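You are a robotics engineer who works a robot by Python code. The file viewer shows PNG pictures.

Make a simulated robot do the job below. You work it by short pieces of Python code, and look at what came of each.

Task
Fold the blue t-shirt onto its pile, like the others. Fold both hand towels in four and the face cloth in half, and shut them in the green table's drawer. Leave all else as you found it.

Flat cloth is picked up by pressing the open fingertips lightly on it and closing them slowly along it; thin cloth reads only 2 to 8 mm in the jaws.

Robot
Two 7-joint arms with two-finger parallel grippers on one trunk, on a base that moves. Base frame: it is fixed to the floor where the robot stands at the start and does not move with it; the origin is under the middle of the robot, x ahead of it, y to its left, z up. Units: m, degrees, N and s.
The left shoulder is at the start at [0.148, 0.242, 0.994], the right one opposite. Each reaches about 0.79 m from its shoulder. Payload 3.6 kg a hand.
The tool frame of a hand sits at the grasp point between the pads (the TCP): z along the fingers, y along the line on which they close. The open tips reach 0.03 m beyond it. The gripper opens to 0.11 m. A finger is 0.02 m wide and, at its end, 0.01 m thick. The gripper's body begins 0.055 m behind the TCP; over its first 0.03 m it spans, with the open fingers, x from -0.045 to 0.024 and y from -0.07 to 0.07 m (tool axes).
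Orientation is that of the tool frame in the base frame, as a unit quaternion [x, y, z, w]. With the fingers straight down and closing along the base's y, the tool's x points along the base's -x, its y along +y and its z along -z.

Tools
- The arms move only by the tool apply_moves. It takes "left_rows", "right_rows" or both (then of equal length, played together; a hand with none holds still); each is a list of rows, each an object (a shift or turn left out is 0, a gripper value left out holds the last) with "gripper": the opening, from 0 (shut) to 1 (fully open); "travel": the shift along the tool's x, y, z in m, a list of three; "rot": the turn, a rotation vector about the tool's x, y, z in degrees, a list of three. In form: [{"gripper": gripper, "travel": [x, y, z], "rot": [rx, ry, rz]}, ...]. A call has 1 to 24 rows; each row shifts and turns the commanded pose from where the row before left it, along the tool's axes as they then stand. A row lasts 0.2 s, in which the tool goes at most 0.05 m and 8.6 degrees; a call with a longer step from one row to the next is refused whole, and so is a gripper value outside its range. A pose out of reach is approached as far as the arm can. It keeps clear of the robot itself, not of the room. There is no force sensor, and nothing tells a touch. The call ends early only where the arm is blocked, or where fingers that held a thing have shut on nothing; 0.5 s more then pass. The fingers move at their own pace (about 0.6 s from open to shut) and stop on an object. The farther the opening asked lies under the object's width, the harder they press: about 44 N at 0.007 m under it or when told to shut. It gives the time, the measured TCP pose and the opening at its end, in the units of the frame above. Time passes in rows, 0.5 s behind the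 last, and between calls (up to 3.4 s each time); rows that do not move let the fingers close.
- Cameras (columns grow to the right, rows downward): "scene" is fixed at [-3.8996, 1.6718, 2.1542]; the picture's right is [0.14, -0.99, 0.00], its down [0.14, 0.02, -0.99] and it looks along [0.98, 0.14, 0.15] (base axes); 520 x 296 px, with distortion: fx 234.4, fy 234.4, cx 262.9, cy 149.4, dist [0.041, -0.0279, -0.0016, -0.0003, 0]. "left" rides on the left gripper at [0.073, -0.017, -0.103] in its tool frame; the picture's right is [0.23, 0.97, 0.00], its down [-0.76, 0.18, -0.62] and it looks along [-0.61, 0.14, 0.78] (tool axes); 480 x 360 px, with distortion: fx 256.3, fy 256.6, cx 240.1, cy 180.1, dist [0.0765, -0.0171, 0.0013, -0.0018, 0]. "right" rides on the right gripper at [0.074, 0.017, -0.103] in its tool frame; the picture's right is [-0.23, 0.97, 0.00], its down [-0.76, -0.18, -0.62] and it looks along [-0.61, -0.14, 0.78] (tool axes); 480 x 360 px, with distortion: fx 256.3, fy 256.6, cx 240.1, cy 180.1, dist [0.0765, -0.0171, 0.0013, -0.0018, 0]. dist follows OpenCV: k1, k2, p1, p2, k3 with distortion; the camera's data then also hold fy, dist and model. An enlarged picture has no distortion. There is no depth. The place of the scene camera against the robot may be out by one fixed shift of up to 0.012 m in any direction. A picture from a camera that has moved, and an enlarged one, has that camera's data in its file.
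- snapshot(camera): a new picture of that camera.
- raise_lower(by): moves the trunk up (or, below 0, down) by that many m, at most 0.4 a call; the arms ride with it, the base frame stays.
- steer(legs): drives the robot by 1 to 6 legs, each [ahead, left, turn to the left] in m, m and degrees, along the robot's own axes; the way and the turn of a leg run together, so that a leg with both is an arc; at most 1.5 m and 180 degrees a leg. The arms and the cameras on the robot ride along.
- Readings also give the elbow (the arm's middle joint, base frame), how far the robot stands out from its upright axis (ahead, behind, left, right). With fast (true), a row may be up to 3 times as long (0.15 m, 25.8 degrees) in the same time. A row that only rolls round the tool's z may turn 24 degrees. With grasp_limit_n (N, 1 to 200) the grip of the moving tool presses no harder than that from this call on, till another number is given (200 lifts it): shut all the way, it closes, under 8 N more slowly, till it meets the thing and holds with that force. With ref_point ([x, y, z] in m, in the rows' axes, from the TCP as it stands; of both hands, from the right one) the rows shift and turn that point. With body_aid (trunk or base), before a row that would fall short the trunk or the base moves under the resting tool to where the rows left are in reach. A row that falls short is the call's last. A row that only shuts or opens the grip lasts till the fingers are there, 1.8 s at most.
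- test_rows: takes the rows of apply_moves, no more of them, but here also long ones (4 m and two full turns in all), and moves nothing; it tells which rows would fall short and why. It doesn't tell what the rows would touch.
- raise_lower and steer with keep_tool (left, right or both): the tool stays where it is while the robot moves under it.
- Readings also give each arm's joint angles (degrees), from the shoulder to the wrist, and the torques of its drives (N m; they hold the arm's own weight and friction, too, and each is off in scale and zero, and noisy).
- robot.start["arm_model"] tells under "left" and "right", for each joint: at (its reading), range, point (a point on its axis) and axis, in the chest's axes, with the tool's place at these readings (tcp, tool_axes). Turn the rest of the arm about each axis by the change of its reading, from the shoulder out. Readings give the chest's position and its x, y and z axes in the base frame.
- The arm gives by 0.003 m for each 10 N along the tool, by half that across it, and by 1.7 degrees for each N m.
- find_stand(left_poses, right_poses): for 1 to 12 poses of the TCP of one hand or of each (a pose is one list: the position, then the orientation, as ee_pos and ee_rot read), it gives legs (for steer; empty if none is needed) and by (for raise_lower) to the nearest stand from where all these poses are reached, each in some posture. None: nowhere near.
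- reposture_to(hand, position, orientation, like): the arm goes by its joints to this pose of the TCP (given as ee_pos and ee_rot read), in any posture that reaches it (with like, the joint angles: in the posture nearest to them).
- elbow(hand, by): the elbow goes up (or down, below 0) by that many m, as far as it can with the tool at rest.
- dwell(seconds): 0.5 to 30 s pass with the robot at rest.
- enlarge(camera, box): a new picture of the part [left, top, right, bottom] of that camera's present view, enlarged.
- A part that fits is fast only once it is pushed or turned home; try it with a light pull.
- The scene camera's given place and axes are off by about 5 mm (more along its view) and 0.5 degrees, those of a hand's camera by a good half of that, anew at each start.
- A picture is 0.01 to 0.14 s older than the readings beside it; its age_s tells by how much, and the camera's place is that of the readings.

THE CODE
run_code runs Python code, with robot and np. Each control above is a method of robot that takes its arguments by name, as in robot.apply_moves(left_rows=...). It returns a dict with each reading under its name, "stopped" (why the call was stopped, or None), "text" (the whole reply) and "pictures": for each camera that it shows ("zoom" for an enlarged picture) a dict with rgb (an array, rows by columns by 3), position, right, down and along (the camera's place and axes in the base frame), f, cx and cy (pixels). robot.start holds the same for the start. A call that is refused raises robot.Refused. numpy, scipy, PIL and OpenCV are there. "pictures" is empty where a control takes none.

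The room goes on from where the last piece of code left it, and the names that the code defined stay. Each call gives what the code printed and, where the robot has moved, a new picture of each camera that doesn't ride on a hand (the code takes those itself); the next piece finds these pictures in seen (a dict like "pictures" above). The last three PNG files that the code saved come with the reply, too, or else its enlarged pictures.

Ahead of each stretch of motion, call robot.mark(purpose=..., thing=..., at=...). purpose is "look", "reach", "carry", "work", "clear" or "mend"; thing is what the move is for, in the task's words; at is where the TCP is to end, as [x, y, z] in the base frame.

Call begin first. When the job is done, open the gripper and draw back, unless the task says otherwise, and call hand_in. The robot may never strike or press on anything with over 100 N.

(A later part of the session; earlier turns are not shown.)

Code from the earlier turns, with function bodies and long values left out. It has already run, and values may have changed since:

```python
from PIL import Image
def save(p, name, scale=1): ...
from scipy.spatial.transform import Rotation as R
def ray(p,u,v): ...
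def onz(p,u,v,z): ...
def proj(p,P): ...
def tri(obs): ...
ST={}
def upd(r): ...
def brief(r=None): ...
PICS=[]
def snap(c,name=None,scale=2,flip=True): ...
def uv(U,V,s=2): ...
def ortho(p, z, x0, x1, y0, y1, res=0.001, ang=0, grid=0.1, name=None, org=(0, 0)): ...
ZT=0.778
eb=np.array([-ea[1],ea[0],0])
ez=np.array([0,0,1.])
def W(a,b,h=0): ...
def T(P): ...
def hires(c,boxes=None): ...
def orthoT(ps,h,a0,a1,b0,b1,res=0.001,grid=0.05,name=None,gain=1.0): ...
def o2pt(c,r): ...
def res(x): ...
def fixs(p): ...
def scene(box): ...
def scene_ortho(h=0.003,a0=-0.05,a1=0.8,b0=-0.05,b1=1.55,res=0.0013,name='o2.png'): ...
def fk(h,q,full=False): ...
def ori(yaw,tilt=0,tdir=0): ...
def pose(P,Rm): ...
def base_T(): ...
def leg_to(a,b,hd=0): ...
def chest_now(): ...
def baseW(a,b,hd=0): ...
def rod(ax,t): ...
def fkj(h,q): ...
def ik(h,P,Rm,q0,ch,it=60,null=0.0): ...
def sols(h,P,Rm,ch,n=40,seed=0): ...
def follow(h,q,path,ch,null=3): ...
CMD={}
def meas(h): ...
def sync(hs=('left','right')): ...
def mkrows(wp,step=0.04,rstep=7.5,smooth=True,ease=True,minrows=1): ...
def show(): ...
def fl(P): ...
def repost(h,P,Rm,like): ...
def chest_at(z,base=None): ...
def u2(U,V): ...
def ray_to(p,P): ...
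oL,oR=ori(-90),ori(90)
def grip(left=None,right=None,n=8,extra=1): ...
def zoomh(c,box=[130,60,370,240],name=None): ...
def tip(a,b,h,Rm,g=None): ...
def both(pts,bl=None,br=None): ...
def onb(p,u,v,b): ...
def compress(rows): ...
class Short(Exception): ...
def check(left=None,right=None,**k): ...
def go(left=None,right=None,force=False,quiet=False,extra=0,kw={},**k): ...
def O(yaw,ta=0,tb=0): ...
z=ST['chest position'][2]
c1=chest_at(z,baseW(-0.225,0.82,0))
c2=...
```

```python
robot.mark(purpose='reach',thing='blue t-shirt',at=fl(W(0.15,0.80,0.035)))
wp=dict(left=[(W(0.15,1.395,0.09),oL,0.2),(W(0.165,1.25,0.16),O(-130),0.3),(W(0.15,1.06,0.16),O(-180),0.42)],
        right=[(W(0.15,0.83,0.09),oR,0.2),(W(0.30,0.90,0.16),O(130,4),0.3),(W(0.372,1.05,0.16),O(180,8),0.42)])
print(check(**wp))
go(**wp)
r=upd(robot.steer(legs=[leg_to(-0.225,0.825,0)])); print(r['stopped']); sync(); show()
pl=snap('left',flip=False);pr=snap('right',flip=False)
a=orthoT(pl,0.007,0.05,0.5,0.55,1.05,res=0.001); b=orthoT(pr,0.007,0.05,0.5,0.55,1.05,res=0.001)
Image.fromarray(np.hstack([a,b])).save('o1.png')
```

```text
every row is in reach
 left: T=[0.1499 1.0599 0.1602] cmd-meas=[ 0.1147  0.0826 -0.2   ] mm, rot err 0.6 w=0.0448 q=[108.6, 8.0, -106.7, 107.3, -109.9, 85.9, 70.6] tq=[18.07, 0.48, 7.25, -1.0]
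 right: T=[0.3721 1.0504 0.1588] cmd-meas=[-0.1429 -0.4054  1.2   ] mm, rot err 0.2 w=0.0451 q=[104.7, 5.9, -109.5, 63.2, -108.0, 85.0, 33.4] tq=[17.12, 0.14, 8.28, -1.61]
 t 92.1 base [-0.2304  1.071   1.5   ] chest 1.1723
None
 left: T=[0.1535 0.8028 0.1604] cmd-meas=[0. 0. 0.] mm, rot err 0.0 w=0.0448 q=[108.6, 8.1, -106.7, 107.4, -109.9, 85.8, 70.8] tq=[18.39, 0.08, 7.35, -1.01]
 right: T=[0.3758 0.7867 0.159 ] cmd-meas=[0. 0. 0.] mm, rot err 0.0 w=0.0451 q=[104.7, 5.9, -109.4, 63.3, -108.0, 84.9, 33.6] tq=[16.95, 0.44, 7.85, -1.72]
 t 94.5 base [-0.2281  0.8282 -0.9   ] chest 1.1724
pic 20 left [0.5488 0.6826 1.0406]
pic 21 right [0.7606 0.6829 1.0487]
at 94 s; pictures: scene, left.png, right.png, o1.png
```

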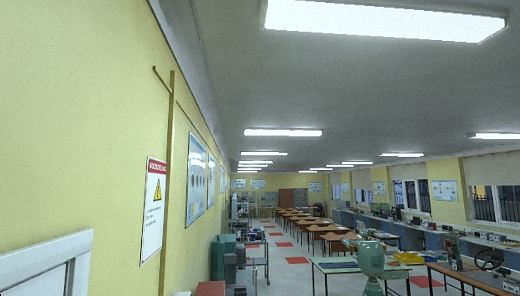

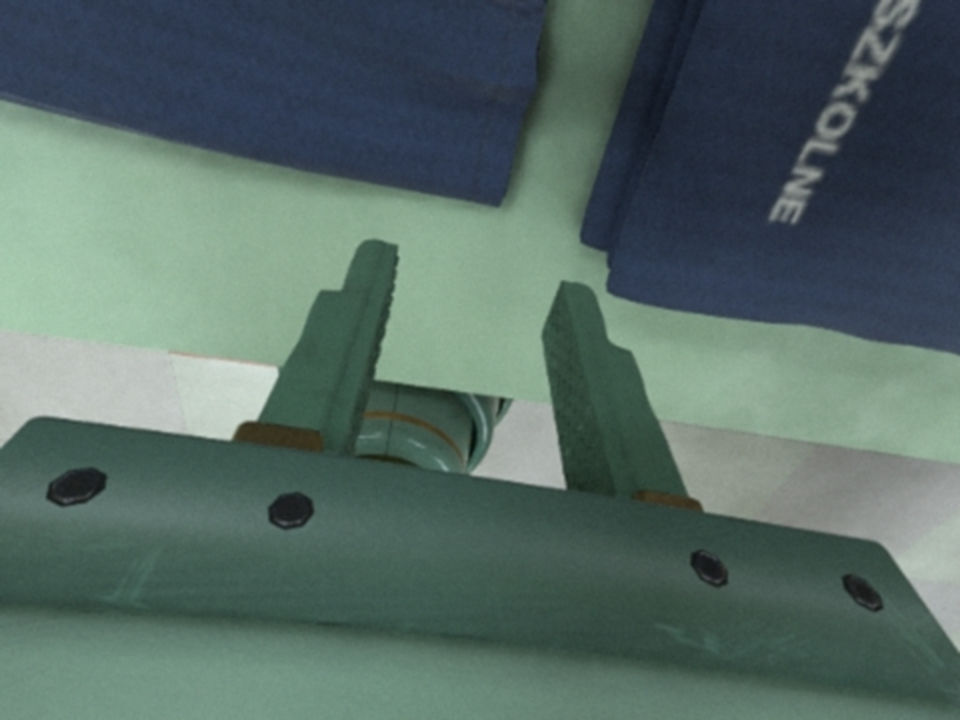

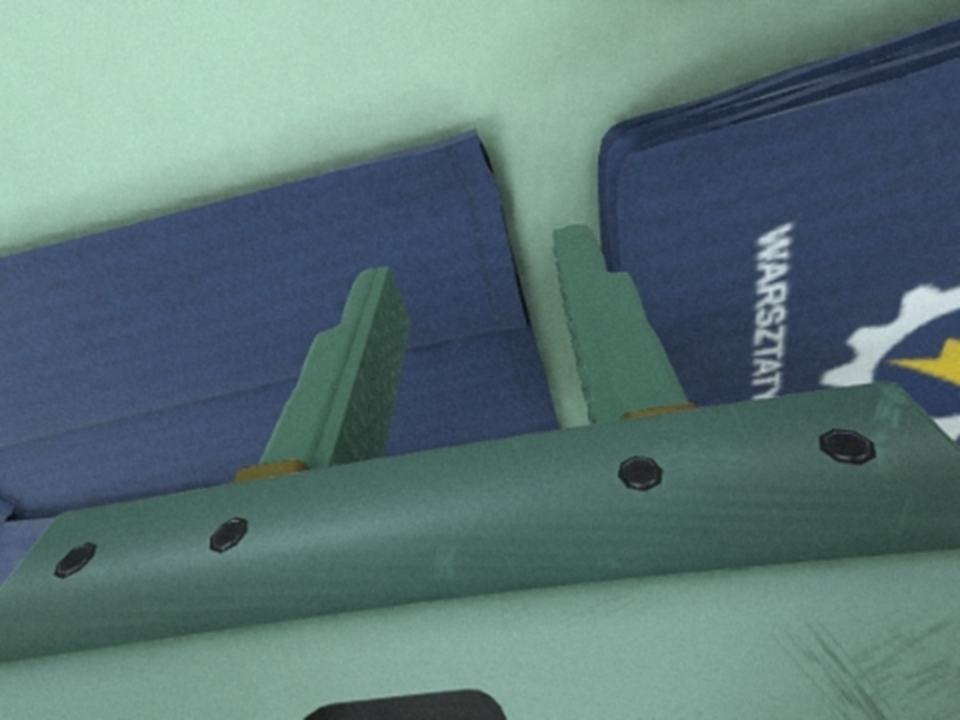

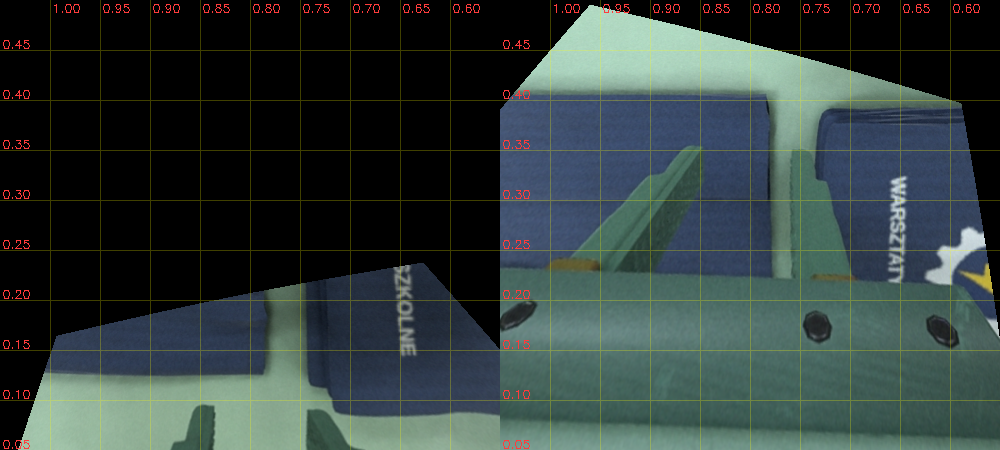

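```python
print(T(tri([(PICS[0],*uv(338,366)),(pr,*u2(778,226))])[0]),T(tri([(PICS[0],*uv(311,516)),(pl,*u2(785,222))])[0]))
oL2,oR2=O(-180,0,3.5),O(180,6,3.5)
wp=dict(left=[tip(0.148,0.799,0.07,oL2,0.42),tip(0.148,0.798,0.025,oL2),tip(0.148,0.798,0.002,oL2)],right=[tip(0.383,0.796,0.07,oR2,0.42),tip(0.383,0.796,0.025,oR2),tip(0.383,0.796,0.000,oR2)])
go(**wp,step=0.025)
zoomh('left');zoomh('right')
```

```text
[0.3445 0.6748 0.059 ] [0.1631 0.6752 0.0593]
 left: T=[0.1473 0.7964 0.0343] cmd-meas=[ 0.7354 -0.2404 -2.356 ] mm, rot err 0.1 w=0.045 q=[95.1, 0.5, -117.3, 97.0, -120.1, 79.3, 77.0] tq=[15.09, -1.59, 4.69, 0.86]
 right: T=[0.3795 0.7941 0.0314] cmd-meas=[ 0.3774  0.1069 -1.62  ] mm, rot err 0.3 w=0.0451 q=[88.2, 0.5, -108.9, 46.7, -107.6, 72.7, 27.8] tq=[15.32, 0.55, 5.64, -0.59]
 t 96.3 base [-0.2282  0.8284 -0.9   ] chest 1.1728
at 96 s; pictures: scene, left.png, right.png
```

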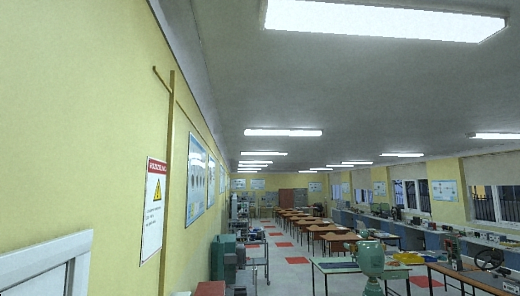

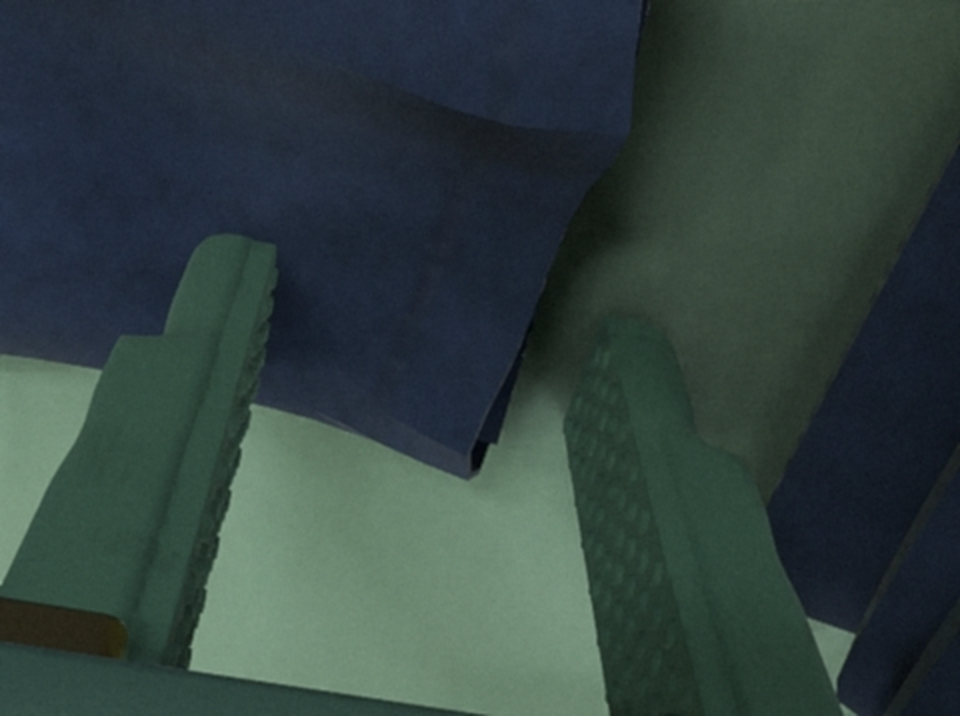

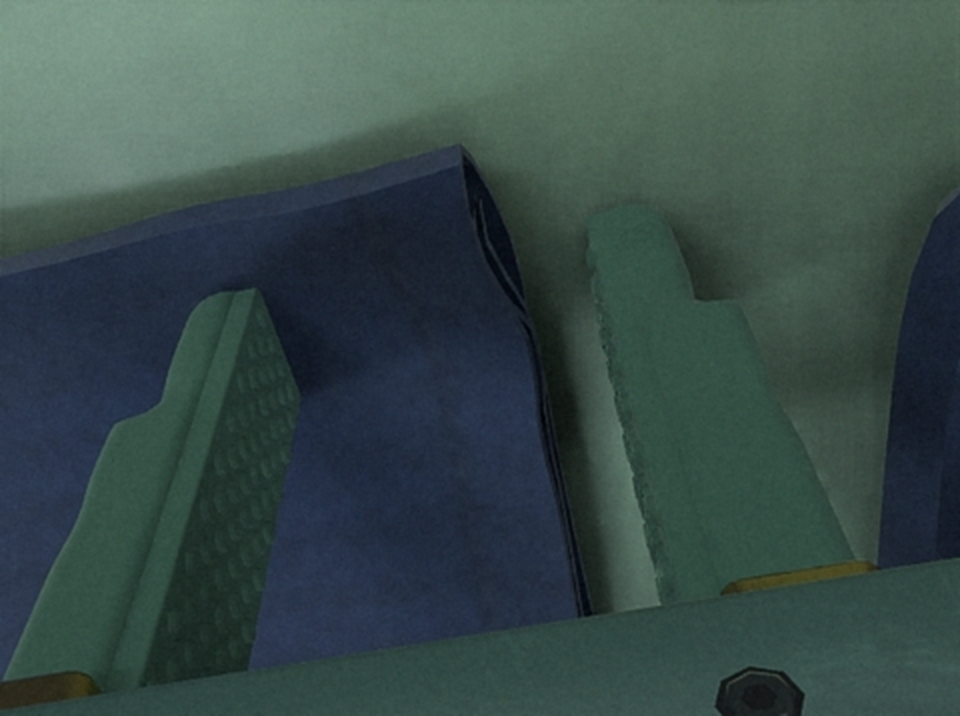

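```python
go(left=[(CMD['left'][0]-ez*0.0005,None,0)],right=[(CMD['right'][0]-ez*0.0015,None,0)],minrows=8,ease=False,extra=2)
zoomh('left');zoomh('right')
```

```text
left: T=[0.1477 0.7962 0.0352] cmd-meas=[ 0.2752 -0.0208 -3.756 ] mm, rot err 0.4 w=0.0061 q=[95.3, 0.5, -117.2, 97.2, -120.4, 79.5, 77.6] tq=[12.7, -1.55, 3.96, 0.78]
 right: T=[0.3794 0.795  0.0327] cmd-meas=[ 0.4475 -0.8392 -4.42  ] mm, rot err 0.3 w=0.0058 q=[88.3, 0.2, -109.0, 46.4, -107.7, 73.0, 27.7] tq=[13.18, 0.49, 4.87, -0.95]
 t 104.2 base [-0.2282  0.8284 -0.9   ] chest 1.1726
at 104 s; pictures: scene, left.png, right.png
```

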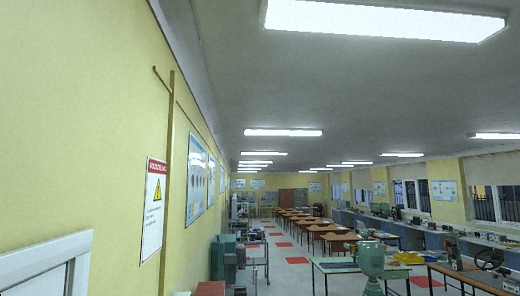

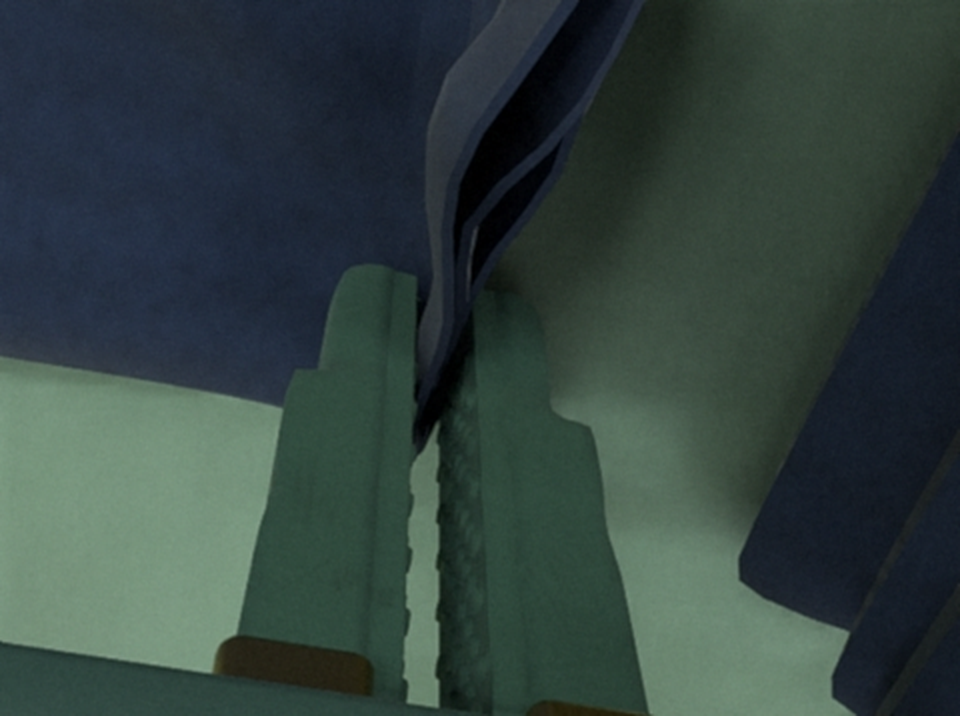

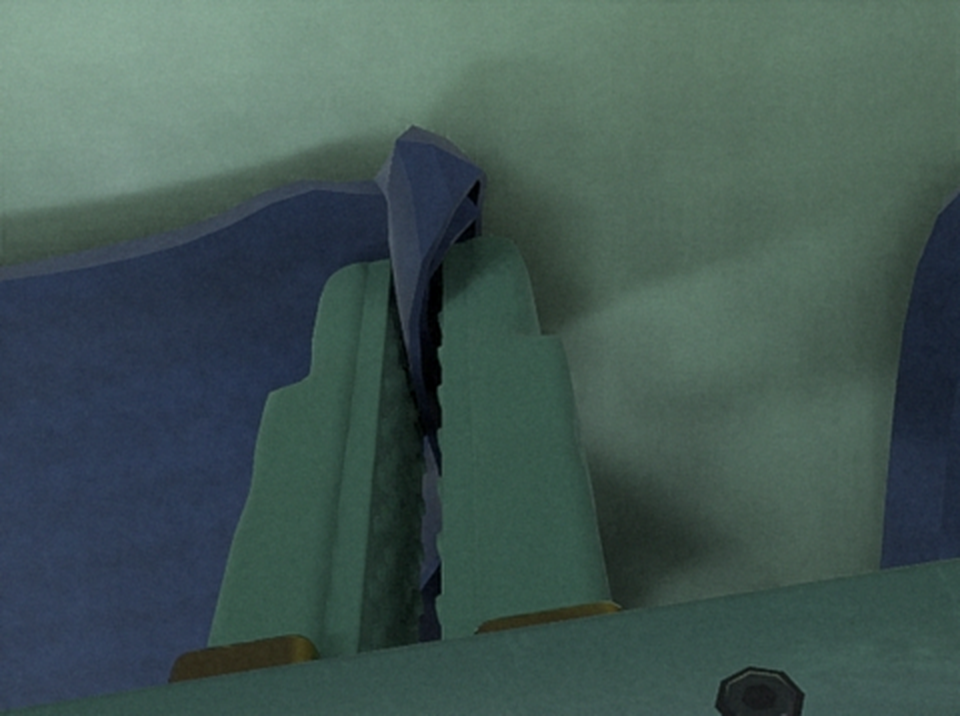

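```python
aN,aF=0.136,0.373
def pair(pts,db=0,ta=6): return dict(left=[tip(aN,b+db,h+0.003,O(-180,0,t)) for b,h,t in pts],right=[tip(aF,b+db,h,O(180,ta,t)) for b,h,t in pts])
print(check(**pair([(0.80,0.08,3),(0.775,0.17,10),(0.73,0.11,20),(0.70,0.072,28)])))
robot.mark(purpose='carry',thing='blue t-shirt',at=fl(W(aN,0.43,0.10)))
go(**pair([(0.80,0.08,3),(0.775,0.17,10)]),step=0.03)
r=upd(robot.steer(legs=[leg_to(-0.228,0.565,-0.9)])); print(r['stopped']); sync(); show()
pl=snap('left',flip=False);pr=snap('right',flip=False)
p=scene([315,245,395,290]); save(p,'z.png',2)
```

```text
left hand would fall short: row 8, 9 (row 8: joint 2 at its end (1 is at the shoulder); short by 0.007 m and 1.0 degrees; no clear posture reaches the last pose from here; it does with the base 0.0 m ahead and -0.1 to the left; with body_aid the robot looks for a place from which the rows are in reach)
 left: T=[0.1359 0.7695 0.2019] cmd-meas=[0.0903 0.3193 0.6442] mm, rot err 0.3 w=0.0046 q=[115.3, -4.0, -104.7, 99.0, -104.6, 98.6, 68.9] tq=[17.12, 0.94, 7.03, -2.83]
 right: T=[0.37   0.7695 0.1992] cmd-meas=[-0.0933  0.3619  0.1824] mm, rot err 0.2 w=0.003 q=[106.2, 15.4, -103.1, 70.6, -102.8, 83.1, 29.6] tq=[17.09, 0.13, 9.04, -1.1]
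 t 106.8 base [-0.2282  0.8283 -0.9   ] chest 1.1725
None
 left: T=[0.1374 0.506  0.2017] cmd-meas=[0. 0. 0.] mm, rot err 0.0 w=0.0046 q=[115.3, -4.0, -104.8, 99.0, -104.6, 98.6, 68.9] tq=[17.26, 1.27, 7.52, -2.02]
 right: T=[0.3713 0.5061 0.1989] cmd-meas=[0. 0. 0.] mm, rot err 0.0 w=0.003 q=[106.1, 15.4, -103.1, 70.6, -102.8, 83.1, 29.6] tq=[17.49, 0.96, 8.56, -1.64]
 t 108.9 base [-0.2256  0.564  -0.7   ] chest 1.1724
pic 22 left [0.6083 0.3751 1.0843]
pic 23 right [0.8338 0.3938 1.0819]
at 109 s; pictures: scene, left.png, right.png, z.png
```

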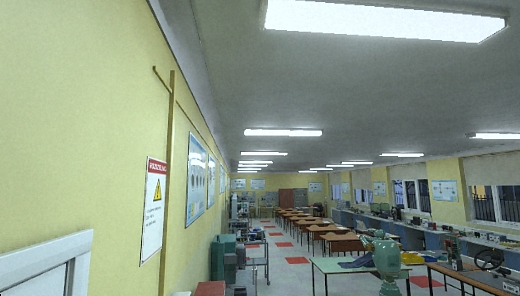

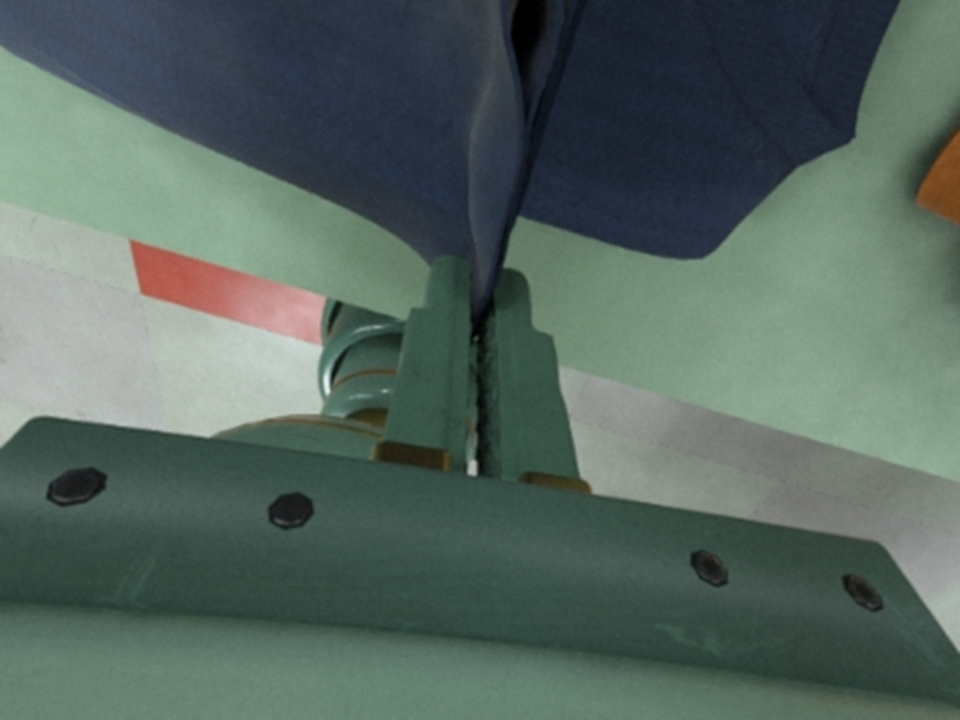

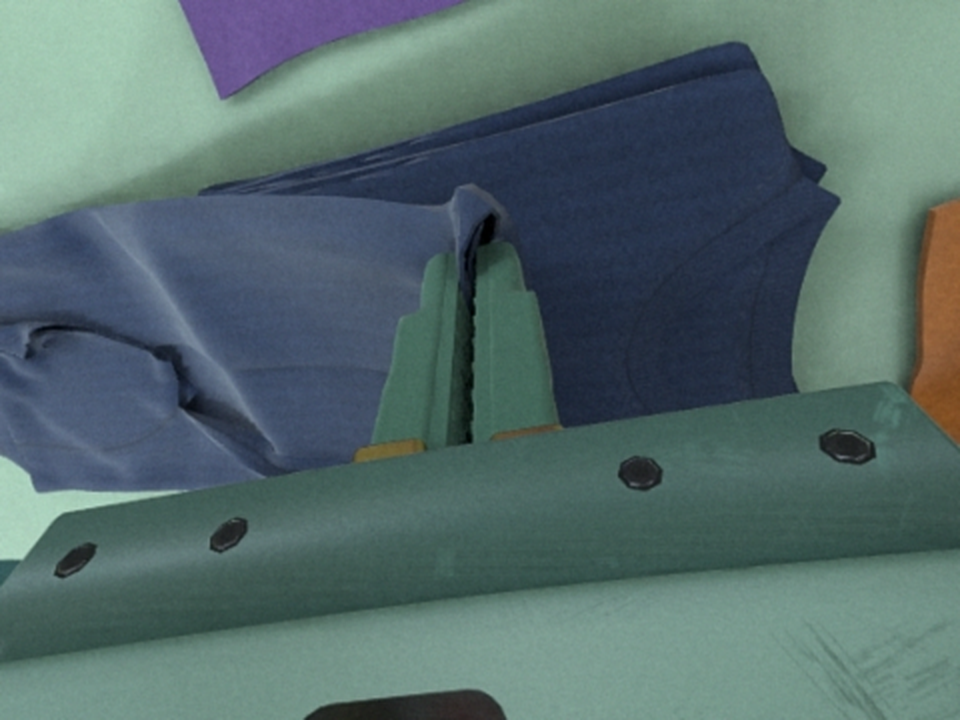

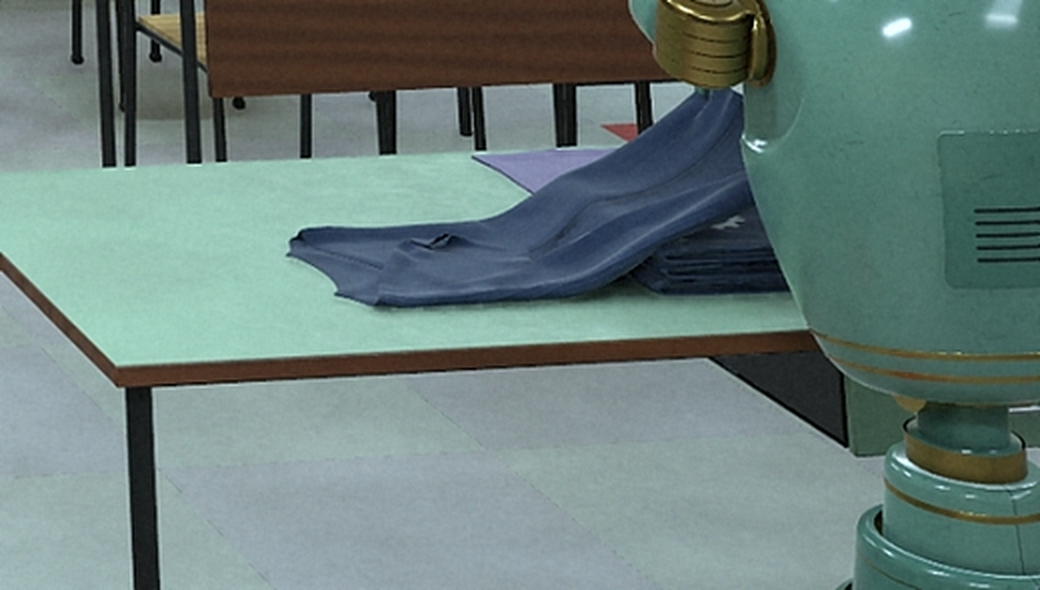

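```python
print([T(onz(pl,*u2(*p),ZT+0.055)) for p in[(705,258),(855,140),(520,217)]],[T(onz(pr,*u2(*p),ZT+0.055)) for p in[(757,72),(839,200),(500,130)]])
for t in(25,20,15,10):
    print(t,check(**pair([(0.47,0.12,t*0.8),(0.445,0.07,t),(0.42,0.07,t*0.7),(0.40,0.10,t*0.3),(0.42,0.18,0)])))
```

```text
[array([0.1189, 0.412 , 0.055 ]), array([0.1821, 0.3825, 0.055 ]), array([0.1127, 0.5051, 0.055 ])] [array([0.3943, 0.4152, 0.055 ]), array([0.3379, 0.3813, 0.055 ]), array([0.3953, 0.5182, 0.055 ])]
25 left hand would fall short: row 4 (row 4: joint 2 at its end (1 is at the shoulder); short by 0.015 m and 1.0 degrees; another posture of the arm reaches the last pose; with body_aid the robot looks for a place from which the rows are in reach)
20 every row is in reach
15 every row is in reach
10 every row is in reach
at 109 s; pictures: scene
```

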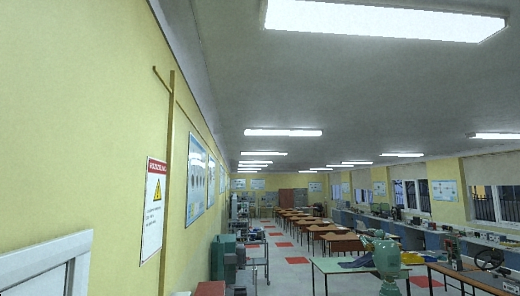

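```python
aN,aF=0.136,0.374
go(**pair([(0.472,0.12,16),(0.448,0.07,20)]),step=0.025)
robot.mark(purpose='clear',thing='blue t-shirt',at=fl(W(aN,0.44,0.2)))
grip(0.27,0.27,n=1,extra=0)
go(**pair([(0.425,0.068,14),(0.402,0.075,7),(0.40,0.11,3),(0.47,0.19,0),(0.56,0.20,0)]),step=0.03)
pl=snap('left',flip=False);pr=snap('right',flip=False)
p=scene([315,245,395,290]); save(p,'z.png',2)
```

```text
left: T=[0.1358 0.4371 0.1014] cmd-meas=[ 0.2155  0.5914 -0.2092] mm, rot err 0.3 w=0.0048 q=[93.9, -23.7, -107.2, 68.9, -126.2, 115.7, 55.4] tq=[16.09, -1.23, 6.12, -0.17]
 right: T=[0.3708 0.4371 0.0986] cmd-meas=[ 0.1103  0.6886 -0.5637] mm, rot err 0.1 w=0.003 q=[91.6, 28.2, -99.3, 73.0, -99.9, 67.5, 23.0] tq=[15.88, 0.56, 8.99, -0.6]
 t 111.0 base [-0.2256  0.5644 -0.7   ] chest 1.1732
 left: T=[0.1355 0.4371 0.1015] cmd-meas=[ 0.5309  0.6148 -0.3092] mm, rot err 0.3 w=0.0298 q=[94.0, -23.6, -107.2, 69.1, -126.2, 115.6, 55.5] tq=[17.51, -1.07, 6.64, -0.86]
 right: T=[0.3712 0.4369 0.0976] cmd-meas=[-0.3499  0.9082  0.4363] mm, rot err 0.1 w=0.0301 q=[91.5, 28.1, -99.3, 72.8, -99.9, 67.5, 22.9] tq=[16.14, 0.91, 8.79, 0.68]
 t 111.7 base [-0.2256  0.5644 -0.7   ] chest 1.173
 left: T=[0.1354 0.5601 0.2332] cmd-meas=[ 0.5675 -0.0908 -0.2   ] mm, rot err 0.3 w=0.0298 q=[102.2, 14.0, -86.6, 115.0, -123.0, 113.0, 64.7] tq=[18.43, -0.71, 7.27, -1.09]
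 right: T=[0.37   0.5598 0.23  ] cmd-meas=[ 0.8267  0.1674 -0.1643] mm, rot err 0.2 w=0.0301 q=[110.8, 0.1, -106.3, 57.0, -104.6, 94.9, 25.6] tq=[17.29, 1.88, 8.01, -1.79]
 t 114.4 base [-0.2256  0.5644 -0.7   ] chest 1.1722
pic 24 left [0.5886 0.4442 1.1145]
pic 25 right [0.8152 0.4639 1.1174]
at 114 s; pictures: scene, left.png, right.png, z.png
```

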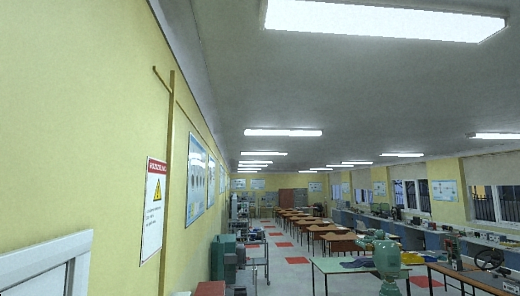

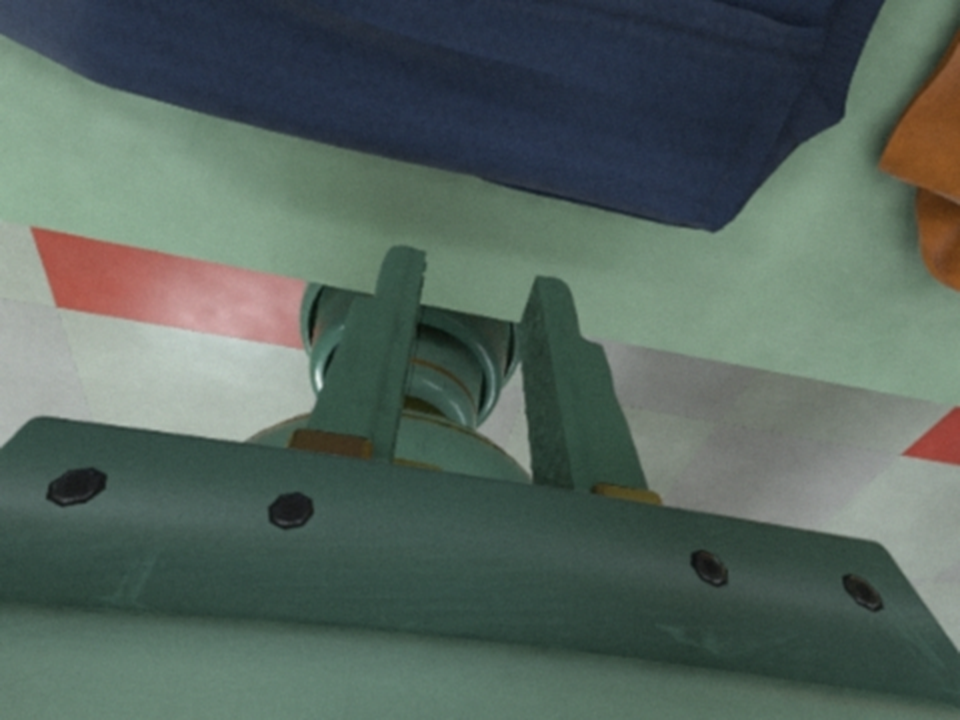

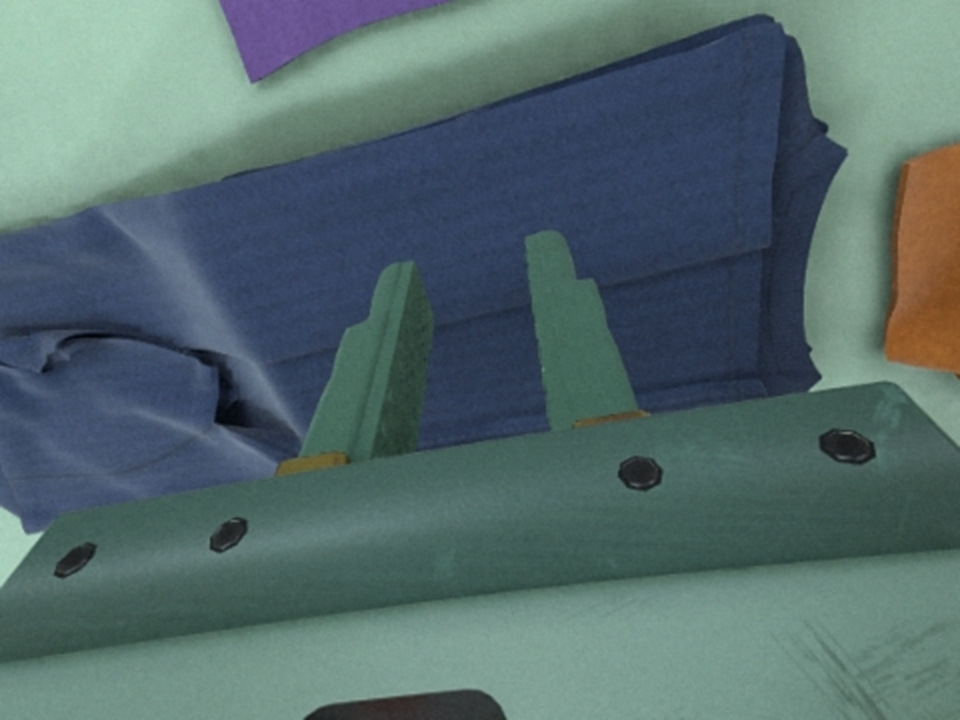

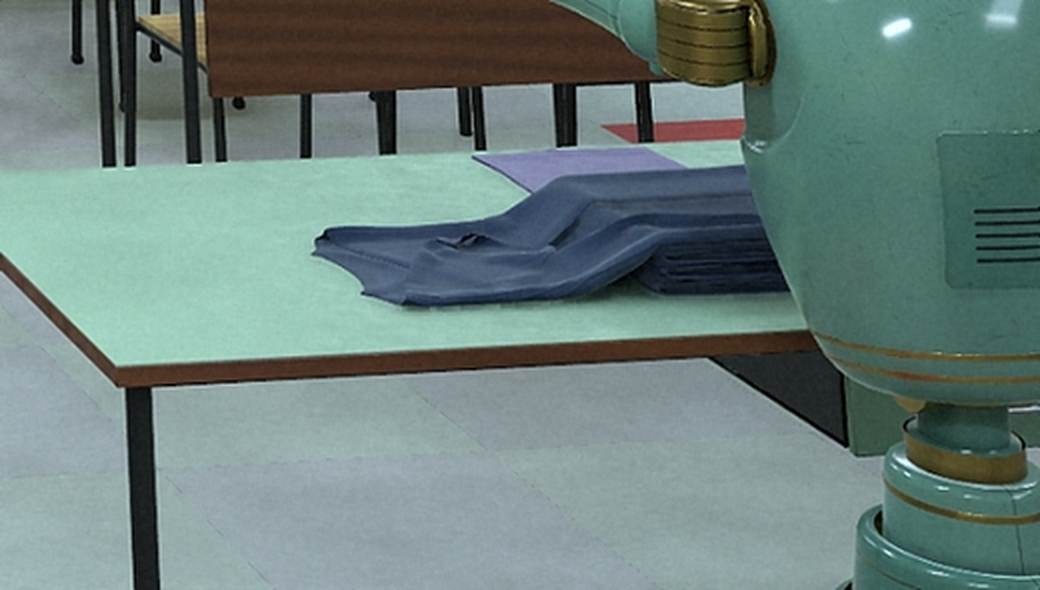

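```python
robot.mark(purpose='reach',thing='blue t-shirt',at=fl(W(0.145,1.05,0.035)))
r=upd(robot.steer(legs=[leg_to(-0.225,1.035,-0.7)])); print(r['stopped']); sync(); show()
pl=snap('left',flip=False);pr=snap('right',flip=False)
a=orthoT(pl,0.007,0.05,0.5,0.75,1.25,res=0.001); b=orthoT(pr,0.007,0.05,0.5,0.75,1.25,res=0.001)
Image.fromarray(np.hstack([a,b])).save('o1.png')
```

```text
None
 left: T=[0.1343 1.0316 0.2329] cmd-meas=[0. 0. 0.] mm, rot err 0.0 w=0.0298 q=[102.2, 13.9, -86.6, 114.9, -123.0, 113.1, 64.7] tq=[18.8, -0.58, 7.31, -1.2]
 right: T=[0.3692 1.0326 0.2298] cmd-meas=[0. 0. 0.] mm, rot err 0.0 w=0.0301 q=[110.8, 0.2, -106.3, 57.1, -104.7, 94.8, 25.6] tq=[16.34, 1.43, 7.64, -1.14]
 t 117.5 base [-0.2288  1.0347 -0.1   ] chest 1.172
pic 26 left [0.4717 0.9014 1.1143]
pic 27 right [0.6985 0.9223 1.1173]
at 118 s; pictures: scene, left.png, right.png, o1.png
```

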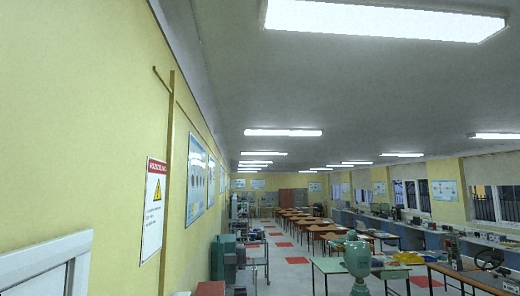

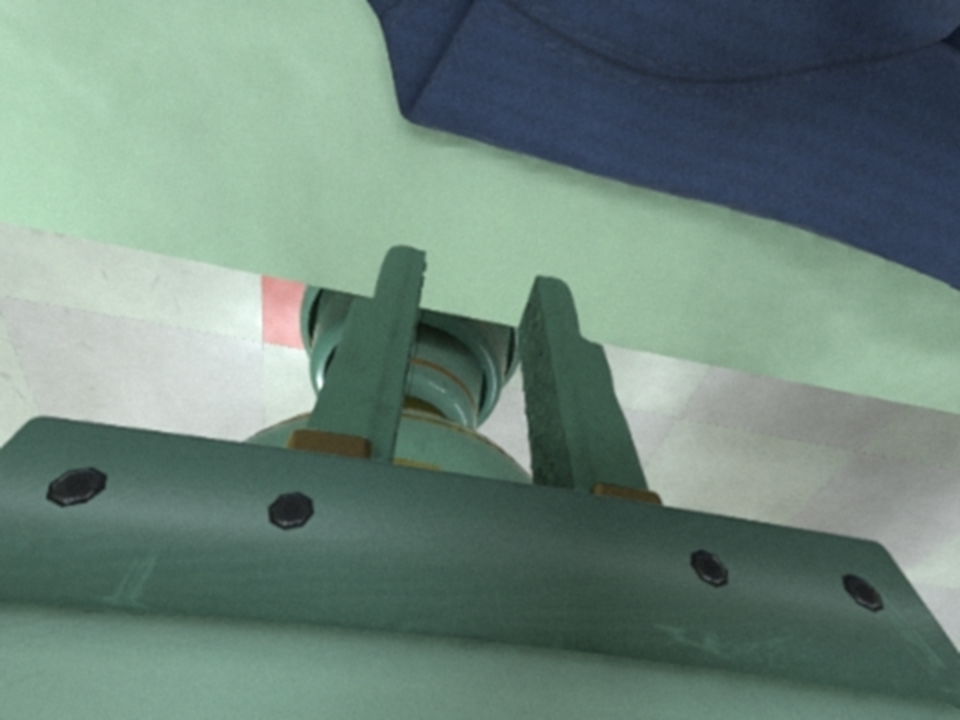

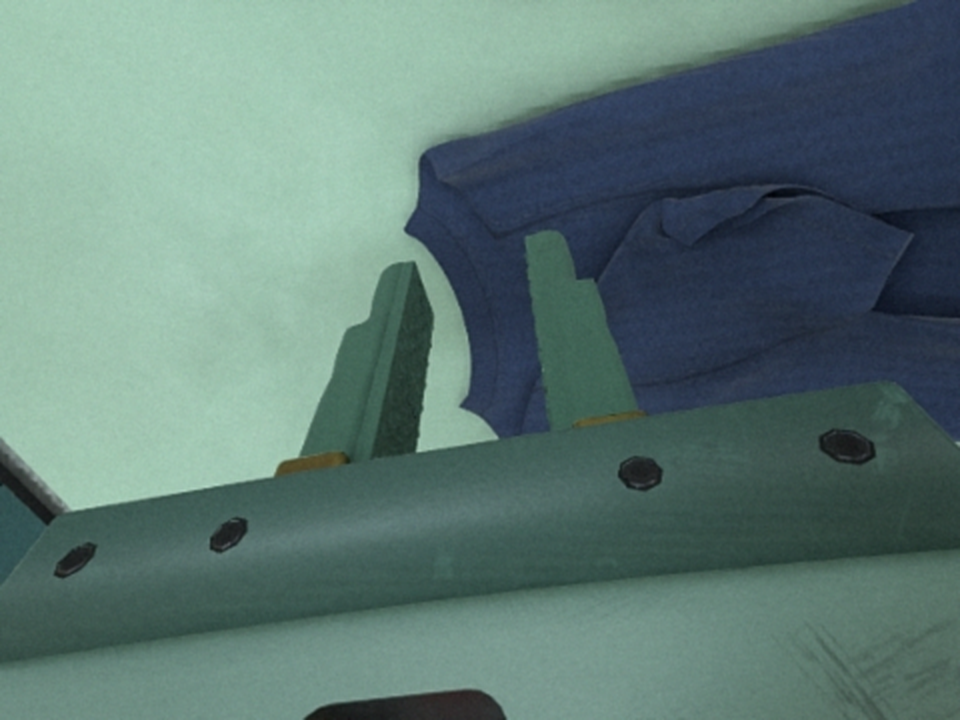

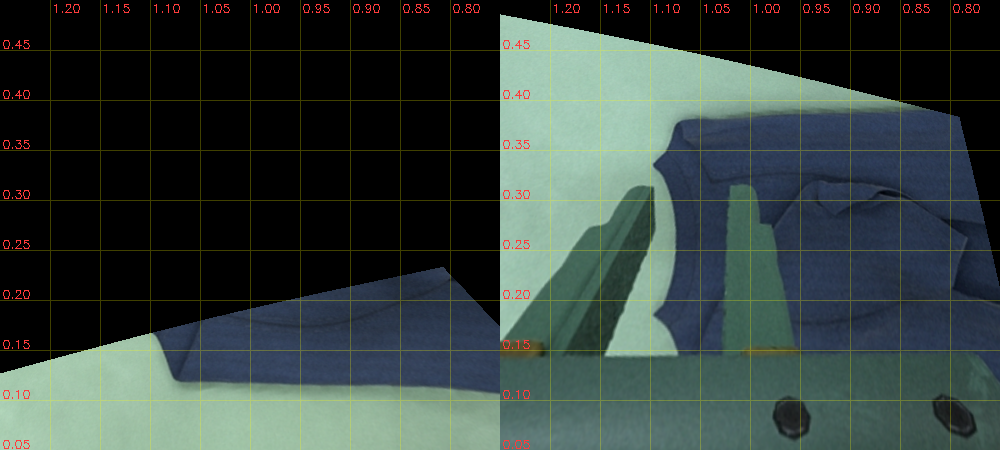

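```python
oL2,oR2=O(-180,0,-3.5),O(180,6,-3.5)
wp=dict(left=[tip(0.141,1.06,0.08,oL2,0.48),tip(0.141,1.065,0.03,oL2),tip(0.141,1.065,0.0015,oL2)],right=[tip(0.36,1.06,0.08,oR2,0.48),tip(0.36,1.063,0.03,oR2),tip(0.36,1.063,-0.001,oR2)])
go(**wp,step=0.03)
zoomh('left');zoomh('right')
```

```text
left: T=[0.1409 1.0668 0.0346] cmd-meas=[ 0.0931  0.0003 -3.156 ] mm, rot err 0.2 w=0.0528 q=[79.5, 21.7, -101.1, 111.3, -141.5, 91.3, 66.7] tq=[12.83, -0.81, 4.1, 1.72]
 right: T=[0.3565 1.0652 0.0315] cmd-meas=[ 0.3711 -0.3749 -2.72  ] mm, rot err 0.2 w=0.0531 q=[87.2, -14.1, -113.1, 34.6, -110.4, 80.3, 28.6] tq=[13.35, -2.0, 4.35, 0.0]
 t 119.6 base [-0.2288  1.0344  0.    ] chest 1.1726
at 120 s; pictures: scene, left.png, right.png
```

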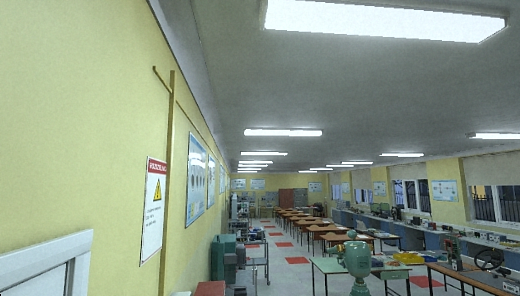

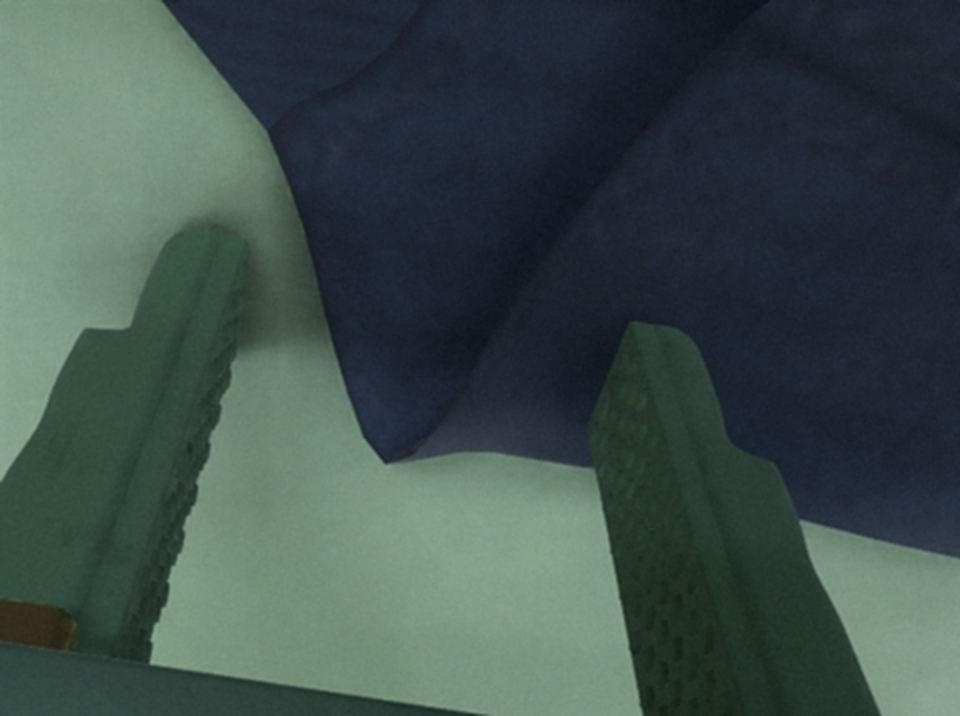

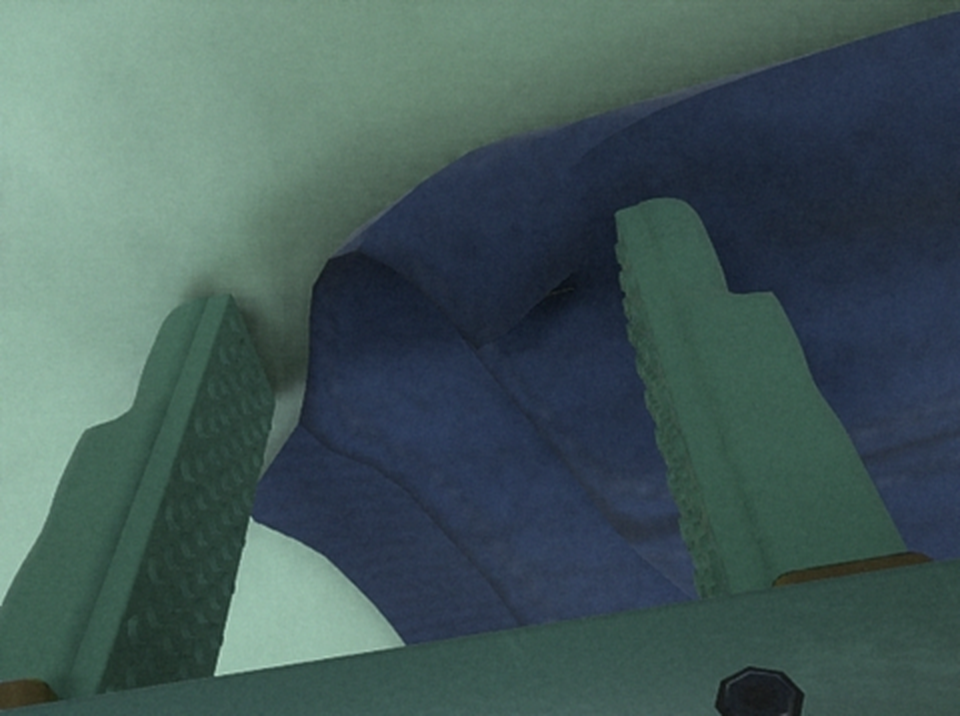

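```python
go(left=[(CMD['left'][0]-eb*0.023,None,0)],right=[(CMD['right'][0]-eb*0.023,None,0)],minrows=8,ease=False,extra=2)
zoomh('left');zoomh('right')
```

```text
left: T=[0.1404 1.0441 0.0359] cmd-meas=[ 0.5947 -0.2269 -4.456 ] mm, rot err 0.3 w=0.0075 q=[79.6, 17.4, -100.8, 108.5, -141.6, 92.5, 67.5] tq=[11.79, -1.91, 3.25, 1.58]
 right: T=[0.3561 1.0435 0.0327] cmd-meas=[ 0.7968 -1.7176 -3.92  ] mm, rot err 0.4 w=0.008 q=[89.0, -8.4, -113.2, 43.3, -111.1, 79.1, 31.8] tq=[12.21, 0.9, 4.07, -1.36]
 t 121.7 base [-0.2287  1.0344  0.    ] chest 1.1723
at 122 s; pictures: scene, left.png, right.png
```

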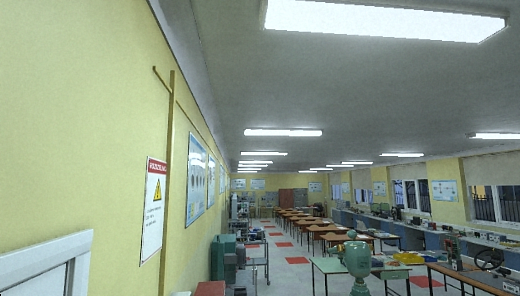

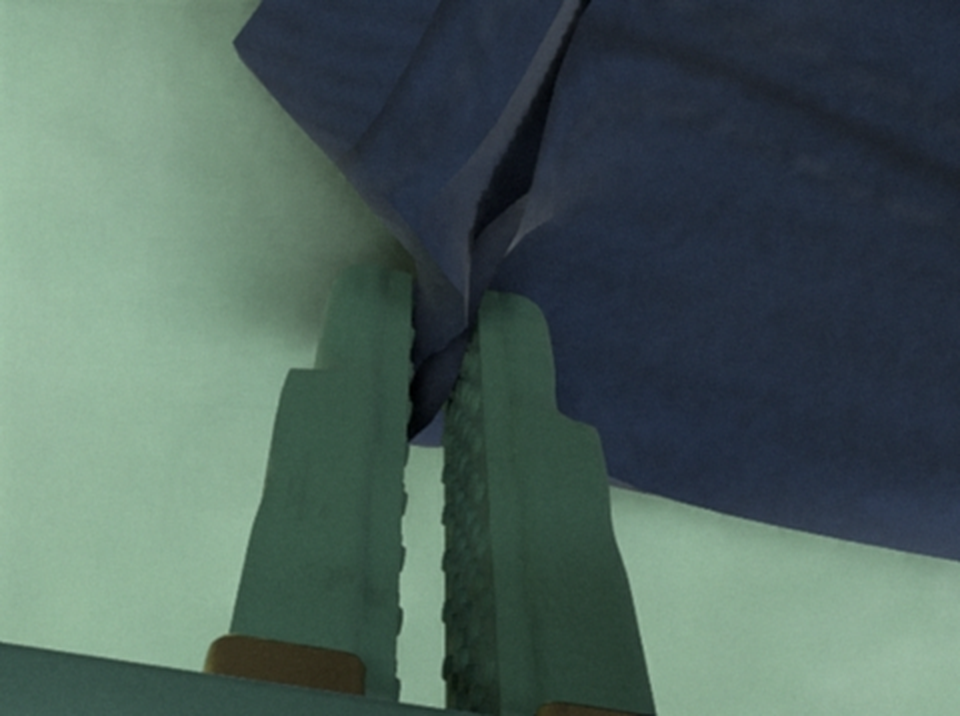

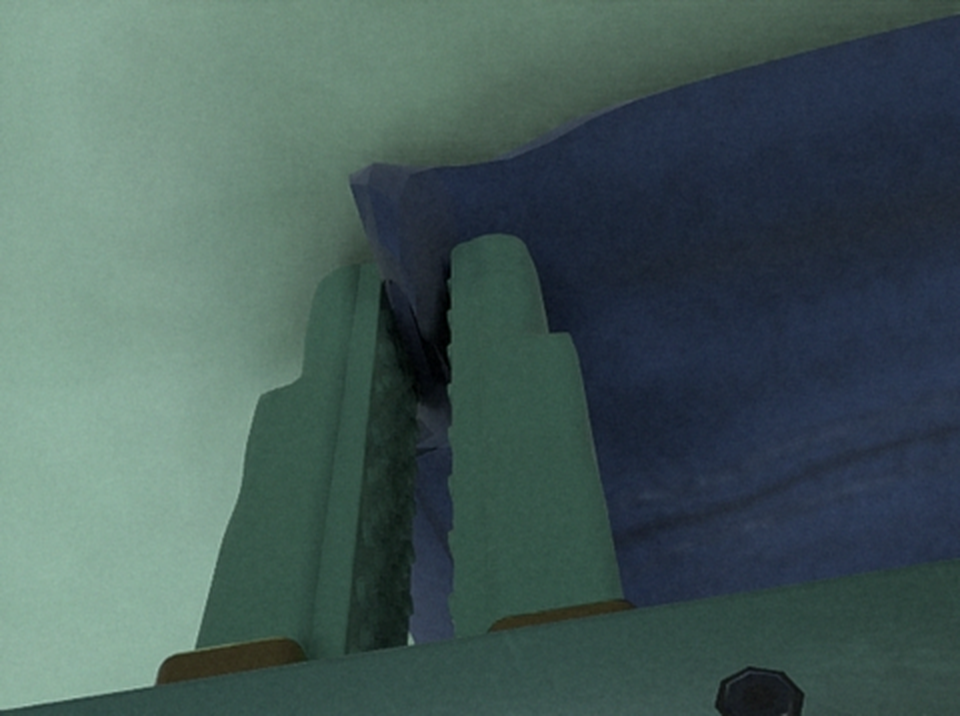

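```python
aN,aF=0.141,0.366
robot.mark(purpose='work',thing='blue t-shirt',at=fl(W(aN,0.43,0.11)))
go(**pair([(1.03,0.06,0),(0.985,0.155,8)]),step=0.03)
pl=snap('left',flip=False);pr=snap('right',flip=False)
p=scene([315,245,395,290]); save(p,'z.png',2)
```

```text
left: T=[0.1406 0.9807 0.1882] cmd-meas=[ 0.4363  0.1417 -0.492 ] mm, rot err 0.1 w=0.0038 q=[100.8, -0.4, -93.9, 99.9, -125.8, 114.9, 62.4] tq=[18.35, -0.02, 7.71, 0.05]
 right: T=[0.3632 0.9801 0.1845] cmd-meas=[-0.3709  0.704   0.0453] mm, rot err 0.1 w=0.007 q=[105.4, 15.0, -104.0, 72.1, -104.8, 83.0, 32.0] tq=[17.6, 0.53, 8.92, -1.4]
 t 123.7 base [-0.2287  1.0344 -0.1   ] chest 1.1722
pic 28 left [0.4943 0.8389 1.0706]
pic 29 right [0.7087 0.8558 1.0685]
at 124 s; pictures: scene, left.png, right.png, z.png
```

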